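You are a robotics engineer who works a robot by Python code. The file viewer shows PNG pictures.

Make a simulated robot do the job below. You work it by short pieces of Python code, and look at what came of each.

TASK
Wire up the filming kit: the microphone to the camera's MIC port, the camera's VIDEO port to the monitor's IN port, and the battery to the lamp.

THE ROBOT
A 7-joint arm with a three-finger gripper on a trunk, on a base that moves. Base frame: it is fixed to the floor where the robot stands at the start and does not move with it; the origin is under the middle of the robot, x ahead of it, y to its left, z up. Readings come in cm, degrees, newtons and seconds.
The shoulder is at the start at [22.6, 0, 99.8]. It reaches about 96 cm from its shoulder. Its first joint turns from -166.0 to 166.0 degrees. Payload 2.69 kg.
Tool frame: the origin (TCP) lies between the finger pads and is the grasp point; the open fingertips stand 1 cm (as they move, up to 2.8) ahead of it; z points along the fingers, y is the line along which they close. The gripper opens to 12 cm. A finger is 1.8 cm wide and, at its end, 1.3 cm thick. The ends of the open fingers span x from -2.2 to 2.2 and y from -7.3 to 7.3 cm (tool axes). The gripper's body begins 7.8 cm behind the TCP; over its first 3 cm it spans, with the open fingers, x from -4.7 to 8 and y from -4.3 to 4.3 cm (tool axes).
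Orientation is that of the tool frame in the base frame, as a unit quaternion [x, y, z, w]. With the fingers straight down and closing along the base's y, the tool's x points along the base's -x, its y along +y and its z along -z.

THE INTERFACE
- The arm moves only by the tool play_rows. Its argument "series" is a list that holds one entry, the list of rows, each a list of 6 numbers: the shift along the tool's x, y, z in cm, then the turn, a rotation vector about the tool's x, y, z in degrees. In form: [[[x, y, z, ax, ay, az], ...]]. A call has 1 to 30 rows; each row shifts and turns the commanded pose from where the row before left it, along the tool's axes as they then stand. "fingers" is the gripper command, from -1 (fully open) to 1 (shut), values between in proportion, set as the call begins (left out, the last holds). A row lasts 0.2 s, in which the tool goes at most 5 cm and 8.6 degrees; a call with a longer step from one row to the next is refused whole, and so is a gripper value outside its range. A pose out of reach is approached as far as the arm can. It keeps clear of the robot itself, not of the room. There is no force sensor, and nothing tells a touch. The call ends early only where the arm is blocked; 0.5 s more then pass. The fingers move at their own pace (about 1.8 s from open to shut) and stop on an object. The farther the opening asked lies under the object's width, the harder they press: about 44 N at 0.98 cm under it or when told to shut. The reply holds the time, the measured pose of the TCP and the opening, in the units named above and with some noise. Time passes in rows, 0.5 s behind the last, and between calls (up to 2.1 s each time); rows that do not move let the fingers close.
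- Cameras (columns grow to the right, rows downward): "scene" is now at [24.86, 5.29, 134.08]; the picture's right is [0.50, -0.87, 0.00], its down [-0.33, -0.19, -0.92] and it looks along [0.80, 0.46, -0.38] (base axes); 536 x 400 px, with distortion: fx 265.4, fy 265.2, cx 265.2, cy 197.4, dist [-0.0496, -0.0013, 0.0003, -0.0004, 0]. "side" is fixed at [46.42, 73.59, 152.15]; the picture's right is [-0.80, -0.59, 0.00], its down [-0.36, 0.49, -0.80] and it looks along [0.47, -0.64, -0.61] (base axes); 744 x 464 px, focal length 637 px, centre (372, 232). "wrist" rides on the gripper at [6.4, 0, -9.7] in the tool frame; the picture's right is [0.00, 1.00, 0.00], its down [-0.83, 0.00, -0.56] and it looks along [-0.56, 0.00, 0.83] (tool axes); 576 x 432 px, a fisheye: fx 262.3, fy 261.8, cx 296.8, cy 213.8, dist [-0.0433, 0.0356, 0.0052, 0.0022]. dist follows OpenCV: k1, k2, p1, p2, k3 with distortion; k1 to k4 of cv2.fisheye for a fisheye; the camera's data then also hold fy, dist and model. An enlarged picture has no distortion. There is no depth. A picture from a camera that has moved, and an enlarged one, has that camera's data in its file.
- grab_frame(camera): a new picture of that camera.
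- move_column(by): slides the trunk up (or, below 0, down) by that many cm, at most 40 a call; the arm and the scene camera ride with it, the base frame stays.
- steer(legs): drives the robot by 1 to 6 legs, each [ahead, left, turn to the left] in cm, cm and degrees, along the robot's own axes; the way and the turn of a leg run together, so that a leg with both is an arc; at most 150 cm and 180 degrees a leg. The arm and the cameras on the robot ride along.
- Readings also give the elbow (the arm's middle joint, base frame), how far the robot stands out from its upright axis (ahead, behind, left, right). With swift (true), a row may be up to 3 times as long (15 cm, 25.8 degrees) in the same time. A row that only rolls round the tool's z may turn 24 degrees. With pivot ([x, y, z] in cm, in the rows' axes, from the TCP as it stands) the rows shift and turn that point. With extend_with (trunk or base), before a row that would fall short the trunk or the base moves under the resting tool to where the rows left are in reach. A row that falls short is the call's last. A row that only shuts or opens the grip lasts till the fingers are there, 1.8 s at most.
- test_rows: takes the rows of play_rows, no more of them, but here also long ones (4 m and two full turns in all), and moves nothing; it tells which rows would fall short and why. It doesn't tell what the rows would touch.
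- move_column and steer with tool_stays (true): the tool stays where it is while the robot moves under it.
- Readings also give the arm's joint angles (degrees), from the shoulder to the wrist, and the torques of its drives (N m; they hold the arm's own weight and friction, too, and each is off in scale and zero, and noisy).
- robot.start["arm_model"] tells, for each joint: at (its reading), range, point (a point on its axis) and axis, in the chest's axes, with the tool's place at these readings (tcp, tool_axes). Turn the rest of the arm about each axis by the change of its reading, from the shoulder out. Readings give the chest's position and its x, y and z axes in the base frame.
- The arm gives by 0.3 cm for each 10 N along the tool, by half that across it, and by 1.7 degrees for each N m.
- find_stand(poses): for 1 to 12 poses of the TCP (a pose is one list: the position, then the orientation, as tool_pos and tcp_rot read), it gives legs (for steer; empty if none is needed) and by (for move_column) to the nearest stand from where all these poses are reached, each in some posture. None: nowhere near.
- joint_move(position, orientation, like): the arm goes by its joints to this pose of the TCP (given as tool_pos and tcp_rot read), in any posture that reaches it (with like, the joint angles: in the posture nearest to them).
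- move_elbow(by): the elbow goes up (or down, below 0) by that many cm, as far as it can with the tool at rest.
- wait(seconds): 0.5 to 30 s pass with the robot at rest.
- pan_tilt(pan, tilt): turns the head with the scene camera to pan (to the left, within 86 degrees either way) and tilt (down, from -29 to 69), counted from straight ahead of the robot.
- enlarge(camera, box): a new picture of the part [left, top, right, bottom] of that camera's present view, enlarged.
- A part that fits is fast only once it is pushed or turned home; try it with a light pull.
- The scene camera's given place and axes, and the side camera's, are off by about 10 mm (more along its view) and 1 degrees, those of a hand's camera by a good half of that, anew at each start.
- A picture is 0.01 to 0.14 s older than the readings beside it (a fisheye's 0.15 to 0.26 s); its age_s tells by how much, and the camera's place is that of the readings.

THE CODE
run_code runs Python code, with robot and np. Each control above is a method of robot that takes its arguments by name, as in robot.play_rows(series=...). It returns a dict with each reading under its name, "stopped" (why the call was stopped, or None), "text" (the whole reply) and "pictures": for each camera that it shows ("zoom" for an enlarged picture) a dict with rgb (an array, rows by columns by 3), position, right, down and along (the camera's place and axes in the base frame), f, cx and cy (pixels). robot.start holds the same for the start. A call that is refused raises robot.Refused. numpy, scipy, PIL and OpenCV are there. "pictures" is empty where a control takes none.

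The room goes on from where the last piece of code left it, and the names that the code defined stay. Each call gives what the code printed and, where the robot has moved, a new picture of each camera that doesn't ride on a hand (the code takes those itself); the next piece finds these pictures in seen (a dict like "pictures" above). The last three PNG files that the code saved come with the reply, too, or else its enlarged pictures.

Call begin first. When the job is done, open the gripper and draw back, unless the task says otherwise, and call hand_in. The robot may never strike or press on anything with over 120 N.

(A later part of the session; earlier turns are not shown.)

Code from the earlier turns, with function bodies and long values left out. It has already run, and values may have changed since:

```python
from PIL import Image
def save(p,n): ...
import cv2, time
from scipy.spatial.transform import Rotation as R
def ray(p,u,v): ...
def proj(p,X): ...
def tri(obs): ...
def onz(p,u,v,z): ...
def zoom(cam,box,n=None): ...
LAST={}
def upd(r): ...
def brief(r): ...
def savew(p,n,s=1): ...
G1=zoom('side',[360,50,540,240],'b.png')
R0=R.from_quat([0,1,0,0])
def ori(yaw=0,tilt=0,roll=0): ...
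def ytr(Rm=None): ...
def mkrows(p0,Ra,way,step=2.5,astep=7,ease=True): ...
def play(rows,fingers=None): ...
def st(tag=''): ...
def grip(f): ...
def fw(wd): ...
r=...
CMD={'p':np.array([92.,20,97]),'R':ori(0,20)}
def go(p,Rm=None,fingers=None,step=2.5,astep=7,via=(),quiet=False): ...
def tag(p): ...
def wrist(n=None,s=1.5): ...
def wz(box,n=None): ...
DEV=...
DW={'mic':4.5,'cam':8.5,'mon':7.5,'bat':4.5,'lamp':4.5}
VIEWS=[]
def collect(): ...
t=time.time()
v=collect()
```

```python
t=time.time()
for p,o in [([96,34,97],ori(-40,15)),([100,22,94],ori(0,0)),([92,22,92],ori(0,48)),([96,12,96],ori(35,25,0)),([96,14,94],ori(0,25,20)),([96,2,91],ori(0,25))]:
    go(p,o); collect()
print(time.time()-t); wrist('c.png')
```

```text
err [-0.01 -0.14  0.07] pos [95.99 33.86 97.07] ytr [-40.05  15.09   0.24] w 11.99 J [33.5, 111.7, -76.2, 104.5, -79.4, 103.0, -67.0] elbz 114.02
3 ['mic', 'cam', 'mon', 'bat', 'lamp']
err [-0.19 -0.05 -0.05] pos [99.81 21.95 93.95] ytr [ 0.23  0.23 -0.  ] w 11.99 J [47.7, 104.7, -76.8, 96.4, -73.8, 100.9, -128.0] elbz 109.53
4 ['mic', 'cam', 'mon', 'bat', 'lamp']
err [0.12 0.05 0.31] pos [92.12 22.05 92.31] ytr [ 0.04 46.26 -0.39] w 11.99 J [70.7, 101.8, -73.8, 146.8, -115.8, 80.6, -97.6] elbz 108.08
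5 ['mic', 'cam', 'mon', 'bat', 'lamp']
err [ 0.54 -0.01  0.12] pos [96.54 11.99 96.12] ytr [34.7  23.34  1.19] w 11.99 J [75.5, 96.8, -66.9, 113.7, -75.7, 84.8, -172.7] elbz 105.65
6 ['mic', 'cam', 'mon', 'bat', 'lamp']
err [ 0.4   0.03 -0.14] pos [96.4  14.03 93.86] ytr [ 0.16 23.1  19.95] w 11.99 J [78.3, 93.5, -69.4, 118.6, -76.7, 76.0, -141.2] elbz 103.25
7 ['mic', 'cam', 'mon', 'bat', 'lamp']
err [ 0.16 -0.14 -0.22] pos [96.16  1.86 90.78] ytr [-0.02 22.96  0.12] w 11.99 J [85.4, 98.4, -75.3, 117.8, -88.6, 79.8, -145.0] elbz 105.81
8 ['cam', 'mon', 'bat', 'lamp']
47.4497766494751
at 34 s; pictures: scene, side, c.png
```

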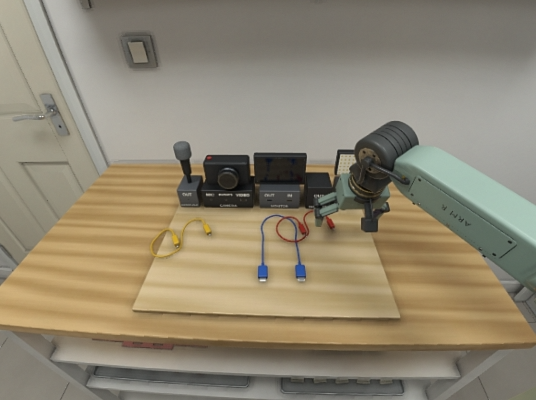

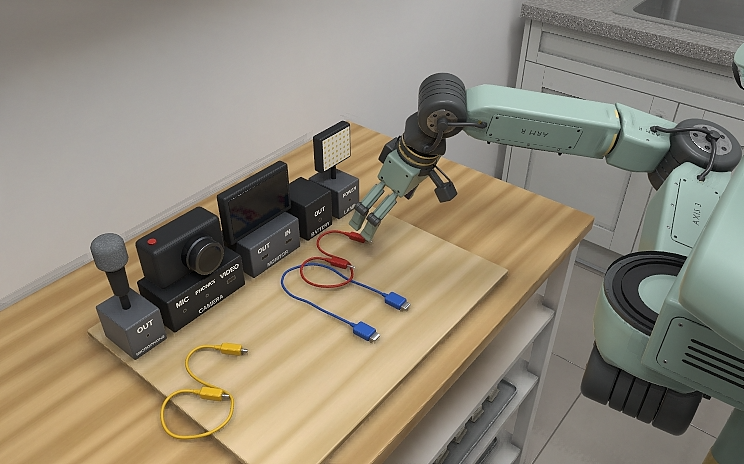

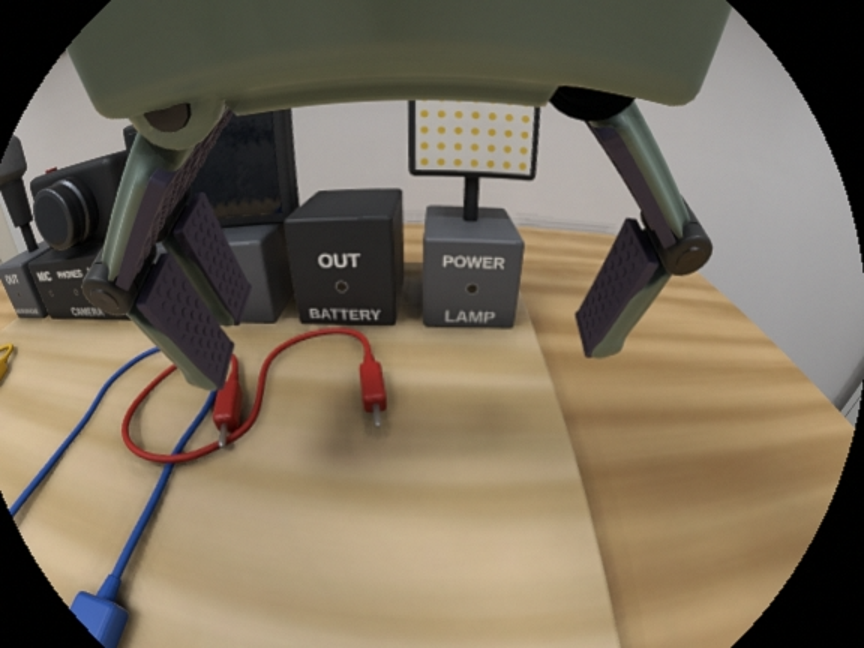

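```python
CMD['p']=LAST['p'].copy(); CMD['R']=LAST['R']
fy=np.radians(-2.7); NRM=np.array([np.cos(fy),np.sin(fy),0]); UU=np.array([np.sin(fy),-np.cos(fy),0]); VV=np.array([0,0,-1.])
def rect(p,c,U,V,hw,hh,s,color=False):
    W,H=int(2*hw*s),int(2*hh*s)
    gx,gy=np.meshgrid((np.arange(W)-W/2)/s,(np.arange(H)-H/2)/s)
    X=np.array(c)+gx[...,None]*U+gy[...,None]*V
    uv=proj(p,X.reshape(-1,3)).reshape(H,W,2).astype(np.float32)
    im=np.asarray(p['rgb']).astype(np.uint8)
    o=cv2.remap(im,uv[...,0],uv[...,1],cv2.INTER_CUBIC)
    return o if color else cv2.cvtColor(o,cv2.COLOR_RGB2GRAY)
rows=[]
for v in VIEWS:
    row=[]
    for k in DEV:
        if k in v['z']: row.append(rect(v['z'][k],DEV[k],UU,VV,DW[k],4,16,True))
        else: row.append(np.zeros((128,int(2*DW[k]*16),3),np.uint8))
    rows.append(np.hstack(row))
Image.fromarray(np.vstack(rows)).save('a.png')
```

```text
at 34 s; pictures: a.png
```

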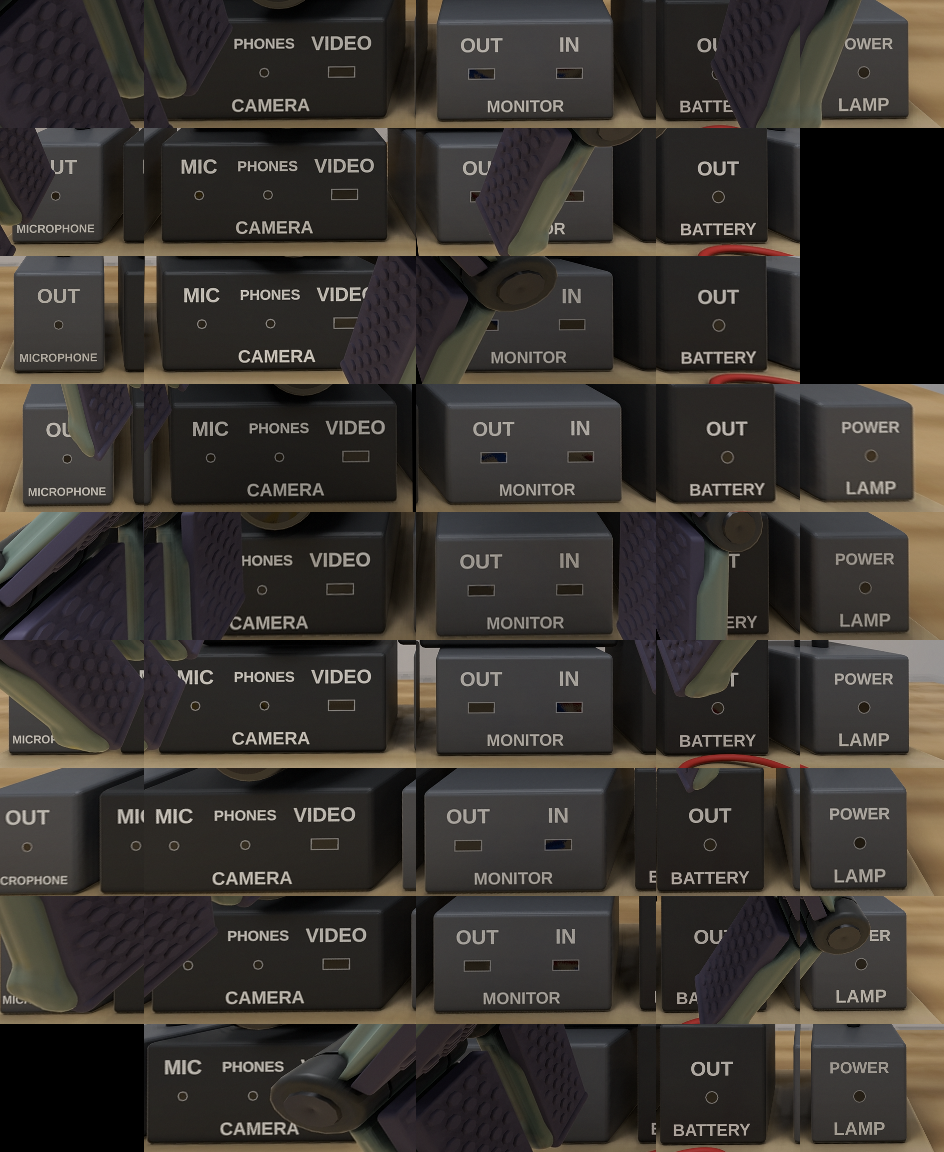

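```python
from scipy.optimize import least_squares
REF={'mic':2,'cam':1,'mon':0,'bat':8,'lamp':8}
PAT={'mic':{'OUT':(58,40,1.6,.7),'P':(58,69,.55,.55),'a':(38,101,1.2,.5),'b':(78,101,1.2,.5)},
'cam':{'MIC':(54,38,1.4,.7),'Pmic':(55,67,.55,.55),'PH':(123,38,1.5,.6),'Pph':(124,67,.55,.55),'VID':(200,38,1.5,.7),'Pvid':(200,67,1.1,.6),'a':(110,99,1.3,.6),'b':(150,99,1.3,.6)},
'mon':{'OUT':(65,45,1.5,.7),'Pout':(65,74,1.1,.6),'IN':(153,45,1,.7),'Pin':(153,74,1.1,.6),'a':(88,106,1.3,.6),'b':(128,106,1.3,.6)},
'bat':{'OUT':(56,45,1.5,.7),'P':(56,73,.6,.6),'a':(35,106,1.2,.6),'b':(76,106,1.2,.6)},
'lamp':{'a':(46,44,1.1,.6),'b':(76,44,.9,.6),'P':(59,72,.6,.6),'L':(59,105,1.7,.6)}}
S=50
def campose(p): return np.array(p['position'],float), np.stack([p['right'],p['down'],p['along']],1)
def withpose(p,pos,M):
    q=dict(p); q['position']=pos; q['right'],q['down'],q['along']=M[:,0],M[:,1],M[:,2]; return q
def subpix(m):
    _,mx,_,(x,y)=cv2.minMaxLoc(m)
    dx=dy=0
    if 0<x<m.shape[1]-1 and 0<y<m.shape[0]-1:
        dx=0.5*(m[y,x-1]-m[y,x+1])/(m[y,x-1]-2*m[y,x]+m[y,x+1]-1e-9); dy=0.5*(m[y-1,x]-m[y+1,x])/(m[y-1,x]-2*m[y,x]+m[y+1,x]-1e-9)
    else: mx=0
    return x+dx,y+dy,mx
def match(p,X,T,hw,hh,srch):
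    I=rect(p,X,UU,VV,hw+srch,hh+srch,S)
    m=cv2.matchTemplate(cv2.GaussianBlur(I,(0,0),1),cv2.GaussianBlur(T,(0,0),1),cv2.TM_CCOEFF_NORMED); x,y,mx=subpix(m)
    du=(x+T.shape[1]/2-I.shape[1]/2)/S; dv=(y+T.shape[0]/2-I.shape[0]/2)/S
    return X+du*UU+dv*VV,mx
FE={}
for k in PAT:
    for n,(x,y,hw,hh) in PAT[k].items():
        X=np.array(DEV[k])+(x/16-DW[k])*UU+(y/16-4)*VV
        p=VIEWS[REF[k]]['z'][k]
        FE[(k,n)]={'X':X,'T':rect(p,X,UU,VV,hw,hh,S),'hw':hw,'hh':hh}
OBS=[]
for i,v in enumerate(VIEWS):
    for k,p in v['z'].items():
        c=[]
        for n in PAT[k]:
            f=FE[(k,n)]
            if n[0]=='P' and n!='PH': continue
            X,mx=match(p,f['X'],f['T'],f['hw'],f['hh'],2.2)
            if mx>0.8: c.append(X-f['X'])
        if not c: continue
        d=np.median(c,0)
        for n in PAT[k]:
            f=FE[(k,n)]; X,mx=match(p,f['X']+d,f['T'],f['hw'],f['hh'],0.35)
            if mx>0.8: OBS.append((i,(k,n),proj(p,X)[0],p))
print(len(OBS))
MC0=np.stack([[0,1,0],[-0.8319,0,-0.5549],[-0.5549,0,0.8319]],1).astype(float)
w=VIEWS[0]['w']; print(w['tR'].inv().apply(w['position']-w['tp']), w['tR'].inv().as_matrix()@campose(w)[1])
PC0=np.mean([v['w']['tR'].inv().apply(v['w']['position']-v['w']['tp']) for v in VIEWS],0); print(PC0)
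print(np.array([v['w']['tR'].inv().apply(v['w']['position']-v['w']['tp']) for v in VIEWS]))
MC0=R.from_matrix([v['w']['tR'].inv().as_matrix()@campose(v['w'])[1] for v in VIEWS]).mean().as_matrix(); print(MC0)
keys=list(FE)
def unpack(x):
    he=x[:6]; dp=x[6:6+6*len(VIEWS)].reshape(-1,6); P=x[6+6*len(VIEWS):].reshape(-1,3); return he,dp,P
def camfrom(tp,tR,he,d=np.zeros(6)):
    Rt=(R.from_rotvec(np.radians(d[3:]))*tR).as_matrix()
    return tp+d[:3]+Rt@(PC0+he[:3]), Rt@R.from_rotvec(np.radians(he[3:])).as_matrix()@MC0
def res(x):
    he,dp,P=unpack(x); cams=[camfrom(v['w']['tp'],v['w']['tR'],he,dp[i]) for i,v in enumerate(VIEWS)]
    o=[]
    for i,k,uv,p in OBS:
        c=cams[i][1].T@(P[keys.index(k)]-cams[i][0])
        o+=[(p['f']*c[0]/c[2]+p['cx']-uv[0])/0.4,(p['f']*c[1]/c[2]+p['cy']-uv[1])/0.4]
    return np.r_[o,(dp[:,:3]/0.08).ravel(),(dp[:,3:]/0.15).ravel(),he[:3]/0.6,he[3:]/0.6]
x0=np.r_[np.zeros(6+6*len(VIEWS)),np.array([FE[k]['X'] for k in keys]).ravel()]
sol=least_squares(res,x0,loss='soft_l1',max_nfev=60)
he,dp,P=unpack(sol.x); rr=res(sol.x)[:2*len(OBS)]*0.4
print('he',he,'\n',dp,'rms',rr.std(),np.abs(rr).max())
for k,X in zip(keys,P): print(k,X)
```

```text
173
[ 6.422 -0.165 -9.825] [[ 0.006 -0.832 -0.555]
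 [ 1.     0.004  0.004]
 [-0.001 -0.555  0.832]]
[ 6.395 -0.005 -9.692]
[[ 6.422 -0.165 -9.825]
 [ 6.287 -0.023 -9.627]
 [ 6.423  0.036 -9.736]
 [ 6.486 -0.052 -9.62 ]
 [ 6.33   0.155 -9.765]
 [ 6.361 -0.107 -9.497]
 [ 6.438  0.09  -9.683]
 [ 6.407 -0.055 -9.797]
 [ 6.404  0.076 -9.674]]
[[ 0.004 -0.831 -0.556]
 [ 1.     0.004  0.002]
 [ 0.001 -0.556  0.831]]
he [ 0.697 -0.32  -0.039 -0.146 -0.147  0.24 ] 
 [[-0.052 -0.045  0.084  0.004 -0.024  0.068]
 [ 0.058  0.008  0.038  0.053 -0.017  0.009]
 [-0.002  0.033  0.002  0.082  0.025  0.199]
 [-0.06   0.004 -0.059 -0.053  0.101  0.018]
 [ 0.074  0.027  0.024 -0.046 -0.072 -0.176]
 [ 0.091 -0.093 -0.082 -0.065  0.093  0.039]
 [-0.019  0.04  -0.095 -0.046 -0.018 -0.088]
 [-0.096 -0.056  0.045  0.123 -0.022 -0.078]
 [ 0.012  0.049  0.008 -0.023 -0.005  0.002]] rms 0.08375828614959605 0.33980308592961705
('mic', 'OUT') [108.598  42.021  87.871]
('mic', 'P') [108.583  42.025  86.12 ]
('mic', 'a') [108.641  43.243  84.187]
('mic', 'b') [108.542  40.818  84.162]
('cam', 'MIC') [108.332  35.665  87.906]
('cam', 'Pmic') [108.315  35.609  86.14 ]
('cam', 'PH') [108.163  31.457  87.873]
('cam', 'Pph') [108.144  31.403  86.106]
('cam', 'VID') [107.968  26.745  87.84 ]
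('cam', 'Pvid') [107.957  26.754  86.066]
('cam', 'a') [108.192  32.265  84.151]
('cam', 'b') [108.088  29.822  84.132]
('mon', 'OUT') [107.685  19.557  87.859]
('mon', 'Pout') [107.677  19.56   86.091]
('mon', 'IN') [107.456  14.154  87.811]
('mon', 'Pin') [107.441  14.167  86.045]
('mon', 'a') [107.619  18.159  84.117]
('mon', 'b') [107.514  15.707  84.094]
('bat', 'OUT') [107.128   6.343  87.816]
('bat', 'P') [107.113   6.347  86.106]
('bat', 'a') [107.175   7.639  84.092]
('bat', 'b') [107.072   5.133  84.069]
('lamp', 'a') [106.827  -0.804  87.81 ]
('lamp', 'b') [106.745  -2.651  87.799]
('lamp', 'P') [106.778  -1.594  86.089]
('lamp', 'L') [106.79   -1.587  84.053]
at 34 s; pictures: none, as the robot has not moved
```

```python
def meas(p):
    pos,M=campose(p); Rc=R.from_matrix(M@MC0.T); Rm=R.concatenate([Rc,p['tR']]).mean()
    return (p['tp']+pos-Rm.apply(PC0))/2, Rm
PC0=np.array([6.4,0,-9.7]); MC0=np.stack([[0,1,0],[-0.8312,0,-0.556],[-0.556,0,0.8312]],1).astype(float)
MC0=R.from_matrix(MC0).as_matrix()
print(np.array([np.degrees((v['w']['tR'].inv()*R.from_matrix(campose(v['w'])[1]@MC0.T)).as_rotvec()) for v in VIEWS]))
MS=[meas(v['w']) for v in VIEWS]
def res(x):
    he,dp,P=unpack(x); cams=[camfrom(*MS[i],he,dp[i]) for i,v in enumerate(VIEWS)]
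    o=[]
    for i,k,uv,p in OBS:
        c=cams[i][1].T@(P[keys.index(k)]-cams[i][0])
        o+=[(p['f']*c[0]/c[2]+p['cx']-uv[0])/0.12,(p['f']*c[1]/c[2]+p['cy']-uv[1])/0.12]
    return np.r_[o,(dp[:,:3]/0.06).ravel(),(dp[:,3:]/0.12).ravel(),he[:3]/0.6,he[3:]/0.6]
sol=least_squares(res,sol.x,loss='soft_l1',max_nfev=100)
HE,dp,P=unpack(sol.x); print('he',HE,'\n',dp)
cov=np.linalg.inv(sol.jac.T@sol.jac); print('sd',np.sqrt(np.diag(cov))[:6])
A=np.c_[np.ones(len(P)),P[:,1]-20,P[:,2]-86]; co=np.linalg.lstsq(A,P[:,0],rcond=None)[0]; print(co,np.degrees(co[1:]),(A@co-P[:,0]).std())
for i,v in enumerate(VIEWS):
    c=camfrom(*MS[i],HE,dp[i]); v['cam']=c; v['wc']=withpose(v['w'],*c); v['zc']={k:withpose(p,*c) for k,p in v['z'].items()}
NRM=np.array([1,-co[1],-co[2]]); NRM/=np.linalg.norm(NRM); UU=np.cross(NRM,[0,0,1]); UU/=np.linalg.norm(UU); VV=np.cross(NRM,UU); print(NRM,UU,VV)
for k,X in zip(keys,P):
    f=FE[k]; f['X']=X; f['T']=rect(VIEWS[REF[k[0]]]['zc'][k[0]],X,UU,VV,f['hw'],f['hh'],S)
PORT={}
tiles=[]
for nm,k in dict(mic=('mic','P'),cmic=('cam','Pmic'),ph=('cam','Pph'),vid=('cam','Pvid'),mout=('mon','Pout'),min=('mon','Pin'),bat=('bat','P'),lamp=('lamp','P')).items():
    p=VIEWS[REF[k[0]]]['zc'][k[0]]; X=FE[k]['X']
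    I=rect(p,X,UU,VV,1.1,0.6,200).astype(np.float32)
    Ib=cv2.GaussianBlur(I,(0,0),2); T=Ib[::-1,::-1][30:-30,30:-30].copy()
    x,y,mx=subpix(cv2.matchTemplate(Ib,T,cv2.TM_CCOEFF_NORMED))
    du,dv=(x-30-1)/2/200,(y-30-1)/2/200
    PORT[nm]=X+du*UU+dv*VV
    I=rect(p,PORT[nm],UU,VV,1.1,0.6,200,True); tiles.append(I)
    g=I.mean(2); a=g[115:125].mean(0); b=g[:,215:225].mean(1)
    print(nm,PORT[nm],round(mx,2),'ring w,h',(np.argmax(a[220:])+220-np.argmax(a[:220]))/200,(np.argmax(b[120:])+120-np.argmax(b[:120]))/200)
Image.fromarray(np.vstack([np.hstack(tiles[i:i+2]) for i in range(0,8,2)])).save('a.png')
```

```text
[[-0.051  0.058 -0.34 ]
 [-0.038 -0.063 -0.24 ]
 [-0.187  0.096 -0.502]
 [ 0.149 -0.086 -0.33 ]
 [ 0.213 -0.109  0.121]
 [ 0.016  0.174 -0.317]
 [ 0.311  0.048 -0.115]
 [-0.063 -0.083 -0.201]
 [ 0.087 -0.042 -0.231]]
he [ 0.673 -0.351 -0.05  -0.1   -0.18   0.051] 
 [[-0.018  0.026  0.029 -0.03  -0.064  0.007]
 [-0.003  0.014  0.034  0.021  0.052 -0.004]
 [ 0.002 -0.002 -0.015  0.036 -0.002  0.049]
 [-0.012  0.018 -0.015  0.03   0.068 -0.012]
 [ 0.03  -0.027 -0.01  -0.005 -0.052 -0.016]
 [ 0.032 -0.047 -0.014 -0.035  0.05   0.02 ]
 [ 0.001  0.013 -0.077  0.005 -0.012  0.009]
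 [-0.078 -0.011  0.017  0.042 -0.008 -0.063]
 [ 0.024  0.007  0.032 -0.021 -0.019 -0.003]]
sd [0.082 0.084 0.112 0.095 0.124 0.109]
[107.72   0.04   0.  ] [2.311 0.001] 0.007267052648553022
[ 0.999 -0.04  -0.   ] [-0.04  -0.999  0.   ] [-0.  0. -1.]
mic [108.6    42.005  86.165] 0.98 ring w,h 0.53 0.515
cmic [108.336  35.609  86.164] 0.99 ring w,h 0.53 0.515
ph [108.168  31.416  86.162] 0.99 ring w,h 0.53 0.515
vid [107.983  26.724  86.16 ] 1.0 ring w,h 1.59 0.635
mout [107.709  19.534  86.149] 0.9 ring w,h 1.595 0.63
min [107.478  14.141  86.152] 0.97 ring w,h 1.59 0.635
bat [107.161   6.36   86.154] 1.0 ring w,h 0.74 0.72
lamp [106.834  -1.629  86.149] 0.99 ring w,h 0.735 0.72
at 34 s; pictures: a.png
```

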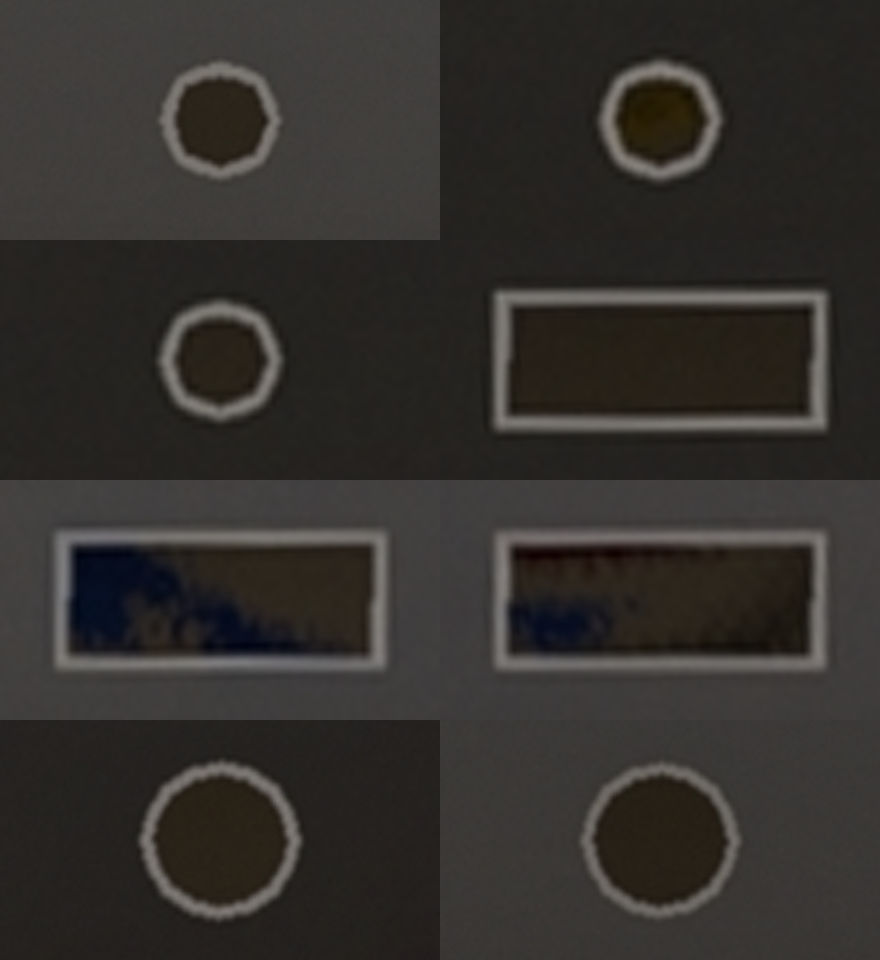

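```python
def go(p,Rm=None,fingers=None,step=2.5,astep=7,via=(),quiet=False):
    Rm=CMD['R'] if Rm is None else Rm
    rows=mkrows(CMD['p'],CMD['R'],list(via)+[(p,Rm)],step,astep)
    try: r=play(rows,fingers)
    except RuntimeError:
        CMD['p']=LAST['p'].copy(); CMD['R']=LAST['R']; raise
    CMD['p']=np.array(p,float); CMD['R']=Rm
    e=LAST['p']-CMD['p']; ea=np.degrees((LAST['R']*Rm.inv()).magnitude())
    if not quiet: st('err %s %.2f'%(e.round(2),ea))
    if np.linalg.norm(e)>0.6 or ea>1.0: print('   !! large error')
    return r
def sync(p=None,Rm=None):
    CMD['p']=LAST['p'].copy() if p is None else np.array(p,float); CMD['R']=LAST['R'] if Rm is None else Rm
def boxfor(wc,pts,hmin=30):
    uv=proj(wc,pts); ce=(uv.max(0)+uv.min(0))/2; h=max((uv.max(0)-uv.min(0)).max()/2,hmin)
    return [max(0,ce[0]-h),max(0,ce[1]-h),min(576,ce[0]+h),min(432,ce[1]+h)],ce
def localize(devs=None,verbose=True):
    upd(robot.wait(seconds=0.5))
    w=wrist(); m=meas(w); c0=camfrom(*m,HE); wc=withpose(w,*c0); obs=[]; zs={}
    for k in (devs or DEV):
        c=np.mean([FE[(k,n)]['X'] for n in PAT[k]],0); pts=np.array([c+UU*s*(DW[k]-1)+VV*t*3 for s in(-1,1) for t in(-1,1)])
        if ((pts-wc['position'])@wc['along']).min()<3: continue
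        box,ce=boxfor(wc,pts,45)
        if not(60<ce[0]<516 and 40<ce[1]<345): continue
        zs[k]=wz(box)
    d=np.zeros(6)
    for it in range(2):
        c=camfrom(*m,HE,d); obs=[]
        for k,z in zs.items():
            p=withpose(z,*c)
            for n in PAT[k]:
                f=FE[(k,n)]; X,mx=match(p,f['X'],f['T'],f['hw'],f['hh'],0.6 if it==0 else 0.2)
                if mx>0.88: obs.append((f['X'],proj(p,X)[0],p,(k,n)))
        def rs(d):
            c=camfrom(*m,HE,d); o=[]
            for X,uv,p,_ in obs:
                q=c[1].T@(X-c[0]); o+=[(p['f']*q[0]/q[2]+p['cx']-uv[0])/0.2,(p['f']*q[1]/q[2]+p['cy']-uv[1])/0.2]
            return np.r_[o,d[:3]/0.08,d[3:]/0.14]
        s=least_squares(rs,d,loss='soft_l1'); d=s.x
    c=camfrom(*m,HE,d); L={'cam':c,'tp':m[0]+d[:3],'tR':R.from_rotvec(np.radians(d[3:]))*m[1],'w':withpose(w,*c),'n':len(obs),'z':{k:withpose(z,*c) for k,z in zs.items()}}
    if verbose: print('loc n',len(obs),'rms %.2f'%(np.sqrt((rs(d)[:-6]**2).mean())*0.2 if obs else 0),'d',d.round(2),'tp',L['tp'],'ytr',ytr(L['tR']).round(2),'tp-cmd',(L['tp']-CMD['p']).round(2))
    return L
def look(L,X,rad,n=None):
    X=np.array(X,float); pts=np.array([X+rad*a*L['w']['right']+rad*b*L['w']['down'] for a in(-1,1) for b in(-1,1)])
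    box,_=boxfor(L['w'],pts,24)
    p=withpose(wz(box),*L['cam'])
    if n: savew(p,n)
    return p
EX,EY,EZ=np.eye(3)
def top(p,X,hw=4,s=80):
    return rect(p,X,-EY,-EX,hw,hw,s,True)
def grid(I,s,step=1.0):
    I=I.copy(); H,W=I.shape[:2]
    for k in range(-20,21):
        x=int(round(W/2+k*step*s)); y=int(round(H/2+k*step*s))
        if 0<=x<W: I[:10,x]=255; I[-10:,x]=255; I[::6,x]=(0,255,255) if k==0 else (255,255,255)
        if 0<=y<H: I[y,:10]=255; I[y,-10:]=255; I[y,::6]=(0,255,255) if k==0 else (255,255,255)
    return I
L1=localize(); RA=look(L1,[101,3.8,83.8],3,'a.png')
go([103,3.8,94],ori(0,0)); L2=localize(); RB=look(L2,[101,3.8,83.8],3,'b.png')
go([99,-2,91],ori(0,10,25)); L3=localize(); RC=look(L3,[101,3.8,83.8],3,'c.png')
```

```text
loc n 8 rms 0.07 d [-0.03 -0.02  0.04  0.01 -0.06 -0.03] tp [96.169  1.928 90.808] ytr [ 0.07 23.04  0.04] tp-cmd [0.01 0.07 0.03]
err [0.11 0.12 0.  ] 0.28 pos [103.11   3.92  94.  ] ytr [ 0.11 -0.23 -0.11] w 11.99 J [60.0, 106.4, -81.9, 83.3, -74.5, 99.9, -154.1] elbz 110.6
loc n 8 rms 0.09 d [ 0.05  0.03 -0.02 -0.02 -0.01 -0.04] tp [103.092   3.968  93.999] ytr [ 0.32  0.07 -0.25] tp-cmd [ 0.09  0.17 -0.  ]
err [0.18 0.19 0.23] 0.68 pos [99.18 -1.81 91.23] ytr [ 0.15 10.6  24.68] w 11.99 J [77.6, 91.0, -73.0, 88.1, -67.2, 91.7, -167.8] elbz 101.73
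loc n 16 rms 0.13 d [-0.04 -0.15 -0.12  0.03 -0.12 -0.09] tp [99.103 -1.99  91.069] ytr [ 0.21 10.57 24.57] tp-cmd [0.1  0.01 0.07]
at 37 s; pictures: scene, side, a.png, b.png, c.png
```

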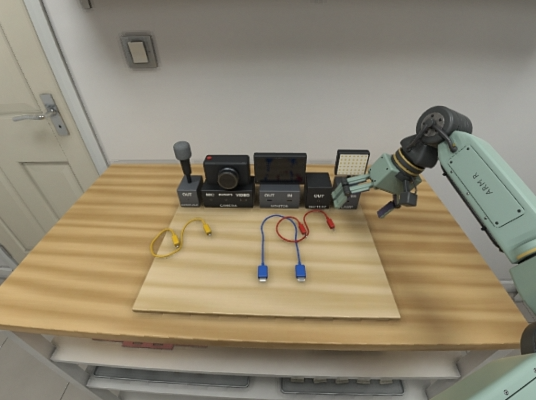

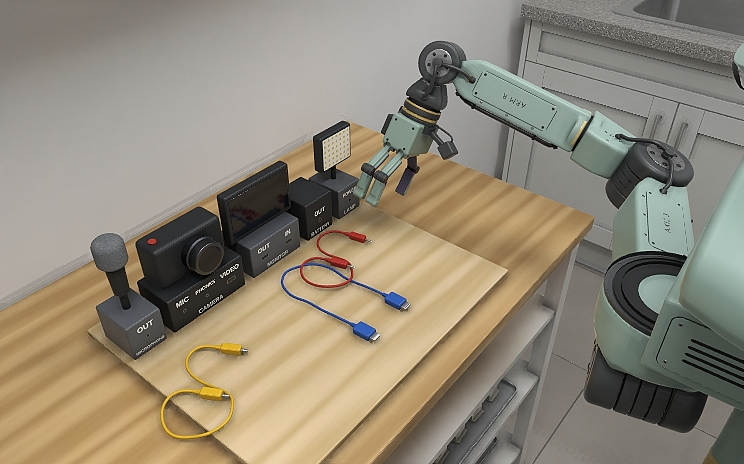

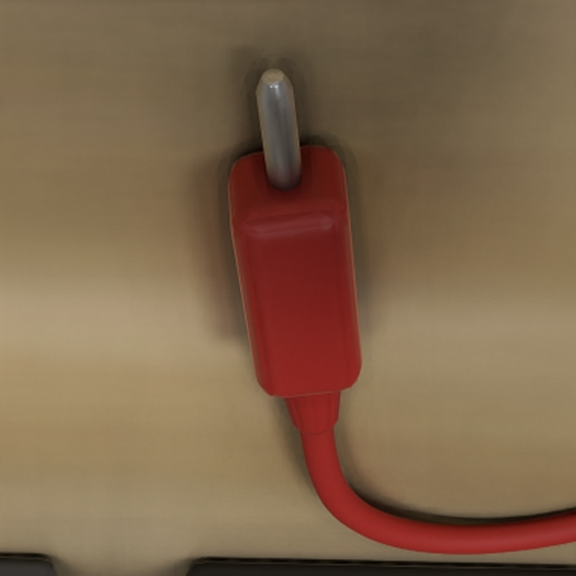

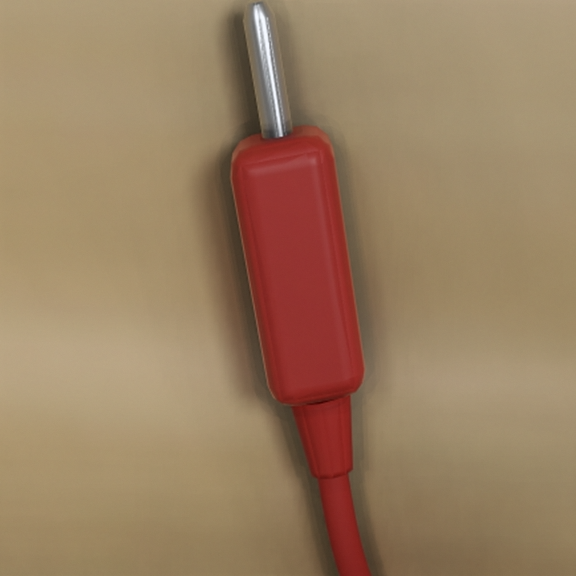

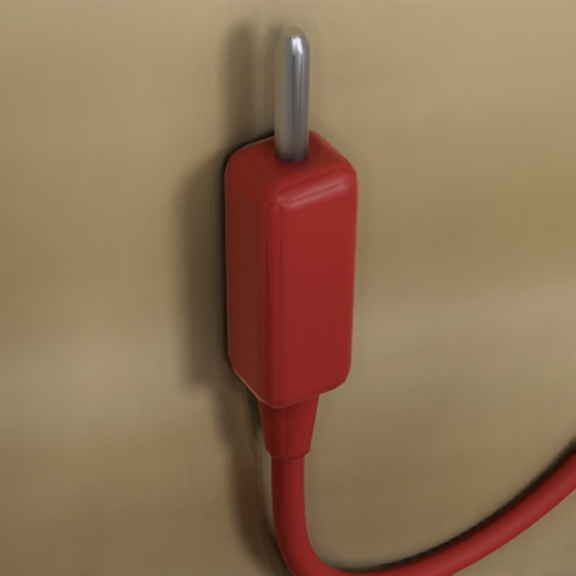

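```python
tip,e=tri([(RA,274,77),(RB,258,5),(RC,294,33)]); print(tip,e)
base,e=tri([(RA,285,173),(RB,277,131),(RC,292,150)]); print(base,e)
sr,e=tri([(RA,317,424),(RB,333,473),(RC,288,449)]); print(sr,e)
print(np.linalg.norm(tip-base),np.linalg.norm(sr-base),np.degrees(np.arctan2(*(tip-sr)[[1,0]])))
from scipy.spatial import ConvexHull
from scipy.ndimage import map_coordinates
def fib(n):
    i=np.arange(n)+.5; ph=np.arccos(1-2*i/n); th=np.pi*(1+5**.5)*i
    return np.c_[np.cos(th)*np.sin(ph),np.sin(th)*np.sin(ph),np.cos(ph)]
SPH=fib(600)
def bodypts(L,W,H,r):  # plug frame: x to the tip, origin centre of front face
    return SPH*r+np.sign(SPH)*(np.array([L,W,H])/2-r)-[L/2,0,0]
def colmap(p,col):
    I=np.asarray(p['rgb']).astype(np.float32)+3; s=I.sum(2)
    if col=='red': return (I[...,0]-1.6*I[...,1])/s   # >0.05 red
    if col=='blue': return (I[...,2]-I[...,0])/s
    if col=='yellow': return (I[...,1]*0.5+I[...,0]*0.5-2.2*I[...,2])/s
def hulldist(uv,pts):
    eq=ConvexHull(uv).equations
    return (pts@eq[:,:2].T+eq[:,2]).max(1)
def contour(p,col,thr):
    m=cv2.GaussianBlur(colmap(p,col),(0,0),1.0)
    mm=cv2.resize(m,None,fx=2,fy=2,interpolation=cv2.INTER_LINEAR)>thr
    cs,_=cv2.findContours(mm.astype(np.uint8),cv2.RETR_LIST,cv2.CHAIN_APPROX_NONE)
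    return np.vstack([c[:,0] for c in cs if len(c)>80])[::3]/2.-0.25
print([colmap(RB,'red')[y,x] for x,y in [(300,270),(225,270),(400,270)]])
def plugpose(x): return np.array(x[:3]), R.from_euler('ZYX',x[3:6],degrees=True)
def overlay(p,polys,pts=None):
    I=np.ascontiguousarray(np.asarray(p['rgb']).astype(np.uint8)).copy()
    for X in polys:
        uv=proj(p,X); h=uv[ConvexHull(uv).vertices]
        cv2.polylines(I,[(h*16).round().astype(np.int32)],True,(0,255,0),1,cv2.LINE_AA,4)
    if pts is not None:
        for u,v in pts: cv2.circle(I,(int(u*16),int(v*16)),16,(0,255,255),-1,cv2.LINE_AA,4)
    return I
x=np.r_[base,np.degrees(np.arctan2(*(tip-sr)[[1,0]])),0,0,2.9,1.1,1.1,0.2]
V3=[RA,RB,RC]; CS=[contour(p,'red',0.04) for p in V3]
for tol in (14,6,3):
    o,Rp=plugpose(x); sel=[c[np.abs(hulldist(proj(p,o+Rp.apply(bodypts(*x[6:]))),c))<tol] for p,c in zip(V3,CS)]
    def rs(x):
        o,Rp=plugpose(x); B=o+Rp.apply(bodypts(*x[6:]))
        return np.concatenate([hulldist(proj(p,B),c) for p,c in zip(V3,sel)])
    s=least_squares(rs,x,loss='cauchy',f_scale=1.0,diff_step=None); x=s.x; print(x,s.fun.std())
o,Rp=plugpose(x); RED2=x.copy()
Image.fromarray(np.hstack([overlay(p,[o+Rp.apply(bodypts(*x[6:]))]) for p in V3])).save('a.png')
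print('tip in plug frame',Rp.inv().apply(tip-o),'board',x[2]-x[8]/2)
```

```text
[97.982  3.458 83.731] [0.006, 0.006, 0.007]
[99.25   3.679 83.737] [0.01, 0.002, 0.01]
[103.241   4.41   83.81 ] [0.038, 0.015, 0.035]
1.2870573222955248 4.058178212258228 -169.7342840591988
[np.float32(0.25234374), np.float32(-0.09727626), np.float32(-0.14429711)]
[  99.317    3.682   83.732 -169.554   -0.152    0.938    2.952    1.17     1.234    0.299] 1.3348096961055202
[  99.316    3.681   83.732 -169.554   -0.157    0.95     2.954    1.17     1.236    0.301] 1.0795193670796608
[  99.313    3.681   83.733 -169.557   -0.166    1.001    2.957    1.171    1.239    0.303] 0.6605398483149323
tip in plug frame [ 1.349 -0.022 -0.005] board 83.1130870994114
at 37 s; pictures: a.png
```

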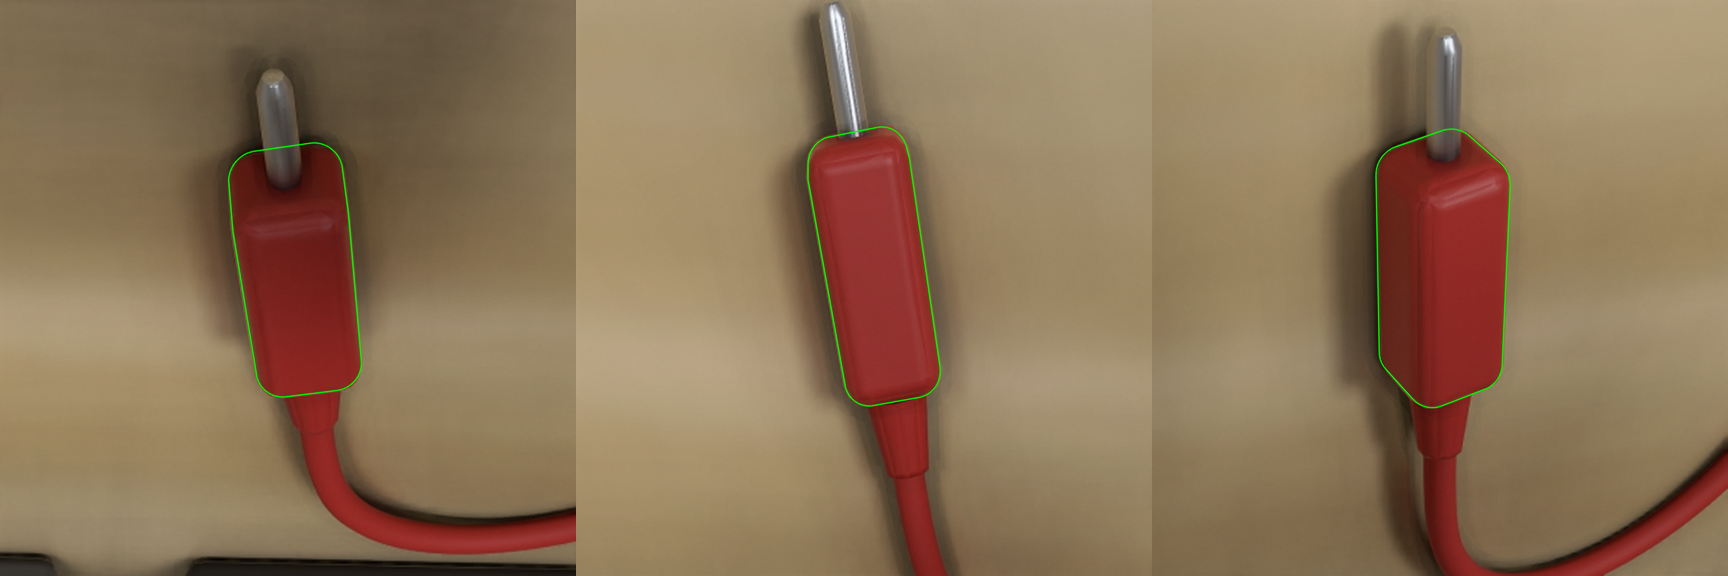

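```python
BZ=83.15
go([96,2,91],ori(0,0),fingers=fw(1.2)); grip(fw(1.2))
LF=localize()
F1=withpose(wz([240,140,380,290],None),*LF['cam']); savew(F1,'a.png')
sd0=robot.grab_frame(camera='side')['pictures']['side']; SP0,SM0=campose(sd0); SM0=R.from_matrix(SM0).as_matrix()
def sidecam(d): return SP0+d[:3], R.from_rotvec(np.radians(d[3:])).as_matrix()@SM0
SZ={}
for k in DEV:
    c=np.mean([FE[(k,n)]['X'] for n in PAT[k]],0); u,v=proj(sd0,c)[0]; SZ[k]=zoom('side',[u-62,v-39,u+62,v+39])
SZ['blue']=zoom('side',[320,280,444,358])
SD=np.zeros(6); sobs=[]
for it in range(3):
    sobs=[]
    for k in DEV:
        p=withpose(SZ[k],*sidecam(SD))
        for n in PAT[k]:
            f=FE[(k,n)]
            if it==0 and n[0]=='P': continue
            X,mx=match(p,f['X'],f['T'],f['hw'],f['hh'],[2.5,.5,.3][it])
            if mx>0.75: sobs.append((f['X'],proj(p,X)[0],SZ[k]))
    def rs(d): return np.r_[np.concatenate([(proj(withpose(p,*sidecam(d)),X)[0]-uv)/0.3 for X,uv,p in sobs]),d[:3]/1.0,d[3:]/1.0]
    s=least_squares(rs,SD,loss='soft_l1'); SD=s.x; print(len(sobs),SD,s.fun[:-6].std()*.3,np.sqrt(np.diag(np.linalg.inv(s.jac.T@s.jac))))
def sz(X,h=62,n=None):
    u,v=proj(withpose(sd0,*sidecam(SD)),X)[0]
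    u=min(max(u,h),744-h); v=min(max(v,h*.624),464-h*.624)
    return withpose(zoom('side',[u-h,v-h*.624,u+h,v+h*.624],n),*sidecam(SD))
F2=sz(LF['tp']+[0,0,1],62,'b.png')
print(LAST['r']['width'])
```

```text
err [0.08 0.09 0.19] 0.41 pos [96.08  2.09 91.19] ytr [ 0.    0.23 -0.34] w 3.63 J [72.5, 103.9, -79.7, 100.1, -74.9, 97.3, -150.0] elbz 109.05
grip pos [96.08  2.09 91.2 ] ytr [-0.11  0.34 -0.23] w 1.2 J [72.5, 103.8, -79.7, 100.0, -74.8, 97.3, -150.0] elbz 109.05
loc n 4 rms 0.04 d [ 0.03  0.02 -0.03  0.03  0.05 -0.03] tp [96.155  2.143 91.163] ytr [ 0.02  0.25 -0.21] tp-cmd [0.15 0.14 0.16]
17 [-0.341 -0.069 -0.008 -0.17   0.119  0.155] 0.08842035976027819 [0.112 0.055 0.105 0.034 0.081 0.033]
26 [-0.35  -0.072 -0.014 -0.169  0.113  0.157] 0.08281269966091538 [0.103 0.047 0.098 0.029 0.077 0.028]
26 [-0.35  -0.072 -0.015 -0.169  0.112  0.157] 0.08398573493252885 [0.103 0.047 0.098 0.029 0.077 0.028]
1.2
at 40 s; pictures: scene, side, a.png, b.png
```

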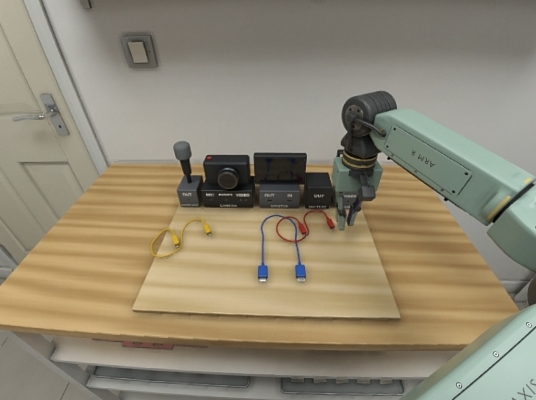

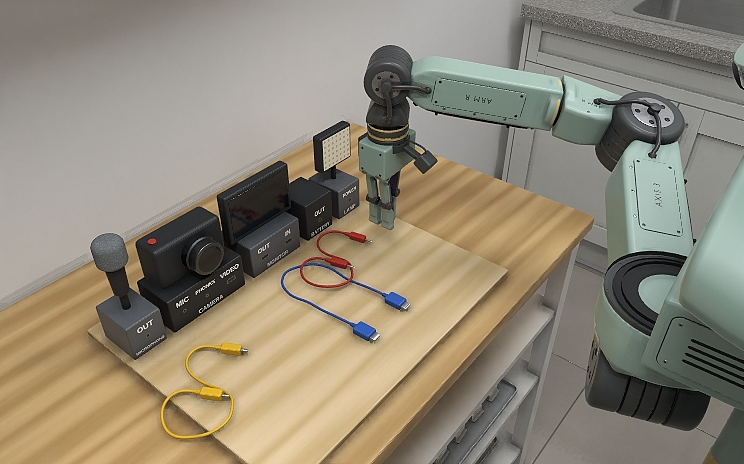

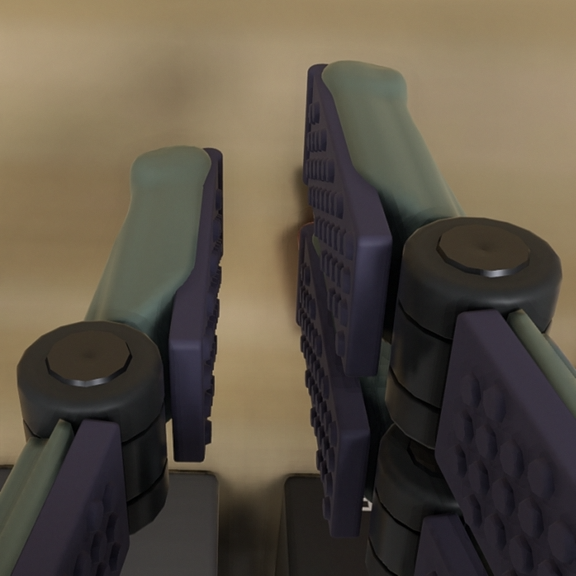

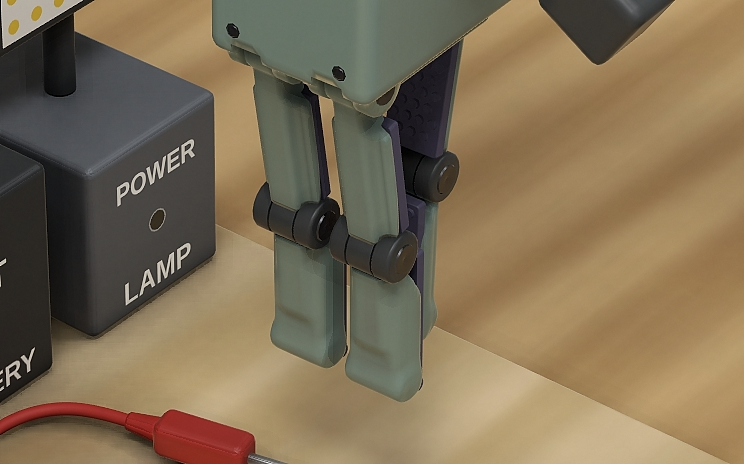

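```python
def intool(p):
    return withpose(p,PC0+HE[:3],R.from_rotvec(np.radians(HE[3:])).as_matrix()@MC0)
def onplane(p,u,v,X0,n):
    o,d=ray(p,u,v); return o+d*((np.array(X0)-o)@n)/(d@n)
Ft=intool(F1)
for (u,v),xx in [((307,64),2.15),((300,223),-0.45),((297,322),-2.15),((223,149),0.85),((350,377),2.15),((204,461),-0.85)]:
    print(xx,onplane(Ft,u,v,[xx,0,0],EX))
X,e=tri([(F1,312,65),(F2,422,388)]); print(LF['tR'].inv().apply(X-LF['tp']),e)
X,e=tri([(F1,305,225),(F2,346,354)]); print(LF['tR'].inv().apply(X-LF['tp']),e)
X,e=tri([(F1,484,246),(F2,407,262)]); print('knuckle',LF['tR'].inv().apply(X-LF['tp']),e)
X,e=tri([(F1,89,354),(F2,450,178)]); print('knuckle',LF['tR'].inv().apply(X-LF['tp']),e)
A1=sz([110,31,92],85,'a.png'); A2=sz([110,10,92],95,'b.png'); savew(VIEWS[5]['wc'],'c.png',2)
```

```text
2.15 [2.15  0.707 3.212]
-0.45 [-0.45   0.699  3.125]
-2.15 [-2.15   0.694  2.782]
0.85 [ 0.85  -0.514  3.117]
2.15 [ 2.15   0.597 -3.821]
-0.85 [-0.85 -0.71 -1.75]
[2.294 0.741 2.889] [0.035, 0.035]
[-0.304  0.753  2.864] [0.026, 0.026]
knuckle [ 2.501  1.99  -2.236] [0.062, 0.062]
knuckle [ 1.304 -1.797 -2.395] [0.028, 0.028]
at 40 s; pictures: a.png, b.png, c.png
```

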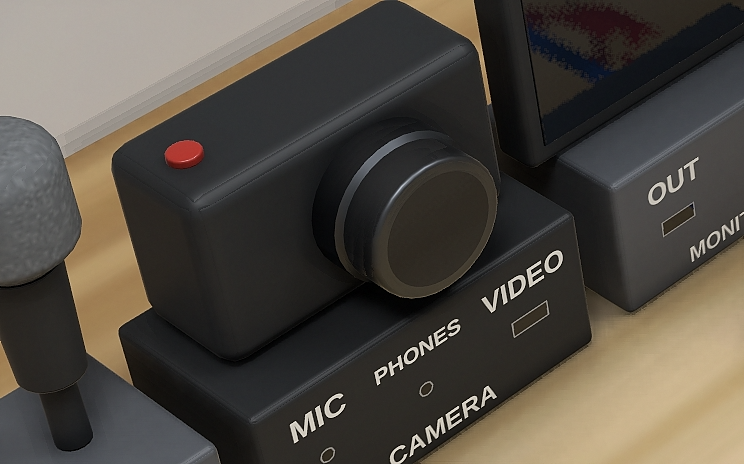

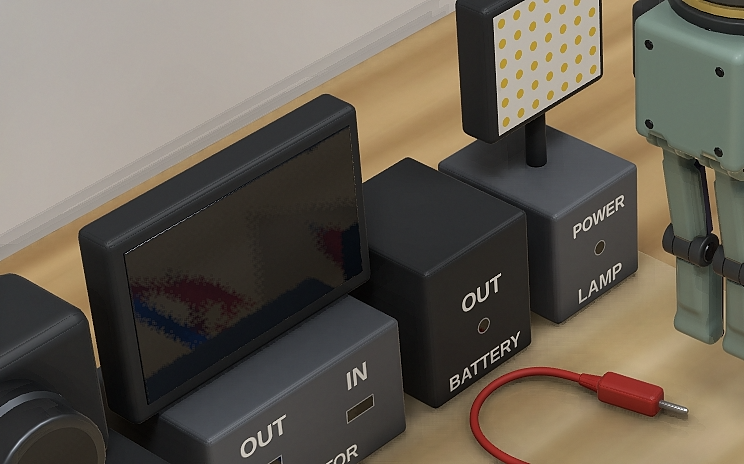

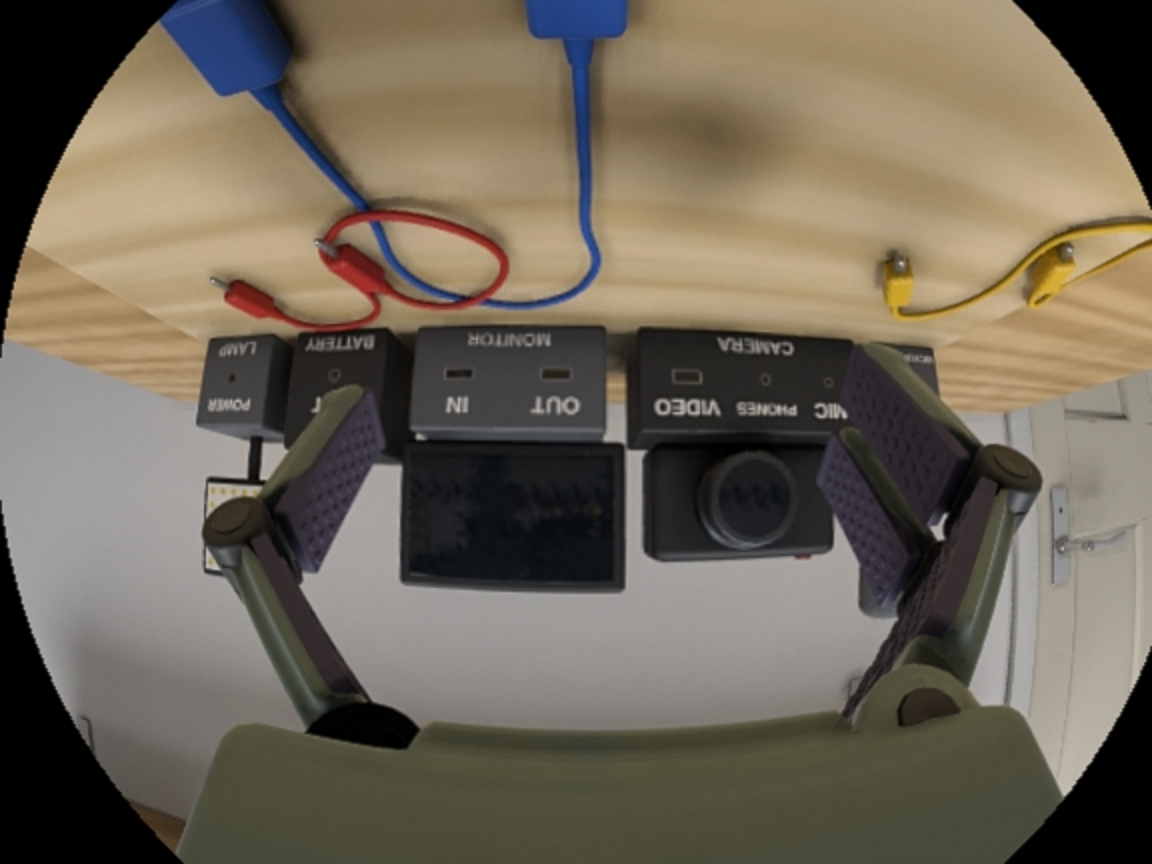

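```python
W5=VIEWS[5]['wc']
def rep(n,o):
    X,e=tri(o); print(n,X,'depth behind face %.2f'%((X-PORT['vid'])@NRM),e)
rep('lens',[(A1,441,227),(W5,755/2-.25,497/2-.25)])
rep('mon TR',[(A2,354,105),(W5,402/2,583/2)]);rep('mon TL',[(A2,100,255),(W5,623/2,590/2)]);rep('mon BL',[(A2,140,422),(W5,623/2,446/2)])
rep('cam TL',[(A1,192,207),(W5,832/2,552/2)]);rep('cam TR',[(A1,478,52),(W5,648/2,558/2)])
def unflip(u,v,s=1.5): return 576-u/s-0.5,432-v/s-0.5
rep('lamp BL',[(A2,497,138),(VIEWS[8]['wc'],*unflip(413,171))])
rep('lamp BR',[(A2,601,78),(VIEWS[8]['wc'],*unflip(531,176))])
rep('mic stem',[(A1,55,395),(VIEWS[2]['wc'],*unflip(365,178))])
B=sz([112,42,97],62,'a.png')
G1c=withpose(G1,*sidecam(SD))
for n,(u,v) in dict(boxbottom=(264,147),boxtop=(263,85),bodyB=(268,185),bodyT=(268,92)).items():
    print(n,onplane(G1c,u,v,[0,10.88+(1.5 if 'box' in n else 4.3),0],EY)-[81.84,10.88,107.14])
```

```text
lens [107.365  30.145  92.894] depth behind face -0.76 [0.053, 0.053]
mon TR [110.355  10.078  98.217] depth behind face 3.04 [0.039, 0.039]
mon TL [110.955  23.492  98.028] depth behind face 3.10 [0.202, 0.202]
mon BL [110.667  23.295  89.672] depth behind face 2.82 [0.002, 0.002]
cam TL [110.898  36.617  96.372] depth behind face 2.51 [0.05, 0.05]
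cam TR [110.44   24.924  96.05 ] depth behind face 2.53 [0.253, 0.253]
lamp BL [109.794   1.872  92.735] depth behind face 2.81 [0.037, 0.037]
lamp BR [109.489  -5.326  92.669] depth behind face 2.80 [0.063, 0.063]
mic stem [111.732  42.059  92.265] depth behind face 3.13 [0.358, 0.358]
boxbottom [4.313 1.5   8.76 ]
boxtop [ 4.517  1.5   12.111]
bodyB [2.152 4.3   8.445]
bodyT [ 2.37   4.3   13.341]
at 40 s; pictures: a.png
```

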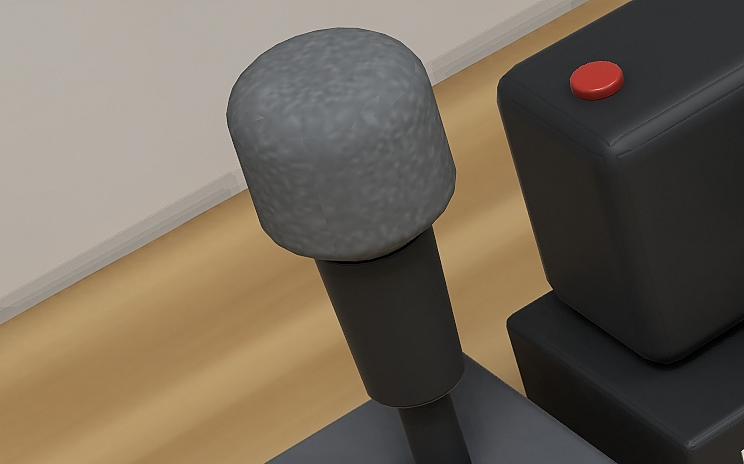

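```python
FC=np.array([0.13,0.09,2.88])
go([101,36,94],ori(0,0),fingers=fw(8),via=[([94,5,96],ori(0,0)),([94,33,96],ori(0,0))])
L1=localize(); YA=look(L1,[99.3,35.3,83.8],3.2,'a.png')
go([97,41,91],ori(0,15,-20)); L2=localize(); YB=look(L2,[99.3,35.3,83.8],3.2,'b.png')
go([96,30,91],ori(0,20,15)); L3=localize(); YC=look(L3,[99.3,35.3,83.8],3.2,'c.png')
```

```text
err [-0.07  0.1   0.28] 0.38 pos [100.93  36.1   94.28] ytr [-0.11  0.11 -0.34] w 8.0 J [28.6, 110.6, -84.6, 87.3, -69.8, 96.2, -118.9] elbz 112.6
loc n 14 rms 0.07 d [ 0.12 -0.   -0.08  0.03 -0.02  0.01] tp [101.111  36.049  94.086] ytr [ 0.05  0.18 -0.28] tp-cmd [0.11 0.05 0.09]
err [-0.03  0.18  0.15] 0.27 pos [96.97 41.18 91.15] ytr [ -0.14  14.97 -20.2 ] w 8.0 J [15.4, 115.4, -93.6, 97.5, -82.8, 101.2, -97.9] elbz 115.02
loc n 23 rms 0.08 d [0.04 0.03 0.02 0.07 0.04 0.03] tp [97.049 41.171 91.103] ytr [  0.06  14.88 -20.13] tp-cmd [0.05 0.17 0.1 ]
err [-0.03  0.2   0.08] 0.25 pos [95.97 30.2  91.08] ytr [ 0.18 20.12 14.8 ] w 8.0 J [55.2, 96.5, -73.0, 122.5, -88.4, 79.5, -112.9] elbz 104.61
loc n 11 rms 0.02 d [ 0.02  0.   -0.07  0.02 -0.01 -0.02] tp [95.996 30.146 90.957] ytr [ 0.29 20.26 14.64] tp-cmd [-0.    0.15 -0.04]
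at 49 s; pictures: scene, side, a.png, b.png, c.png
```

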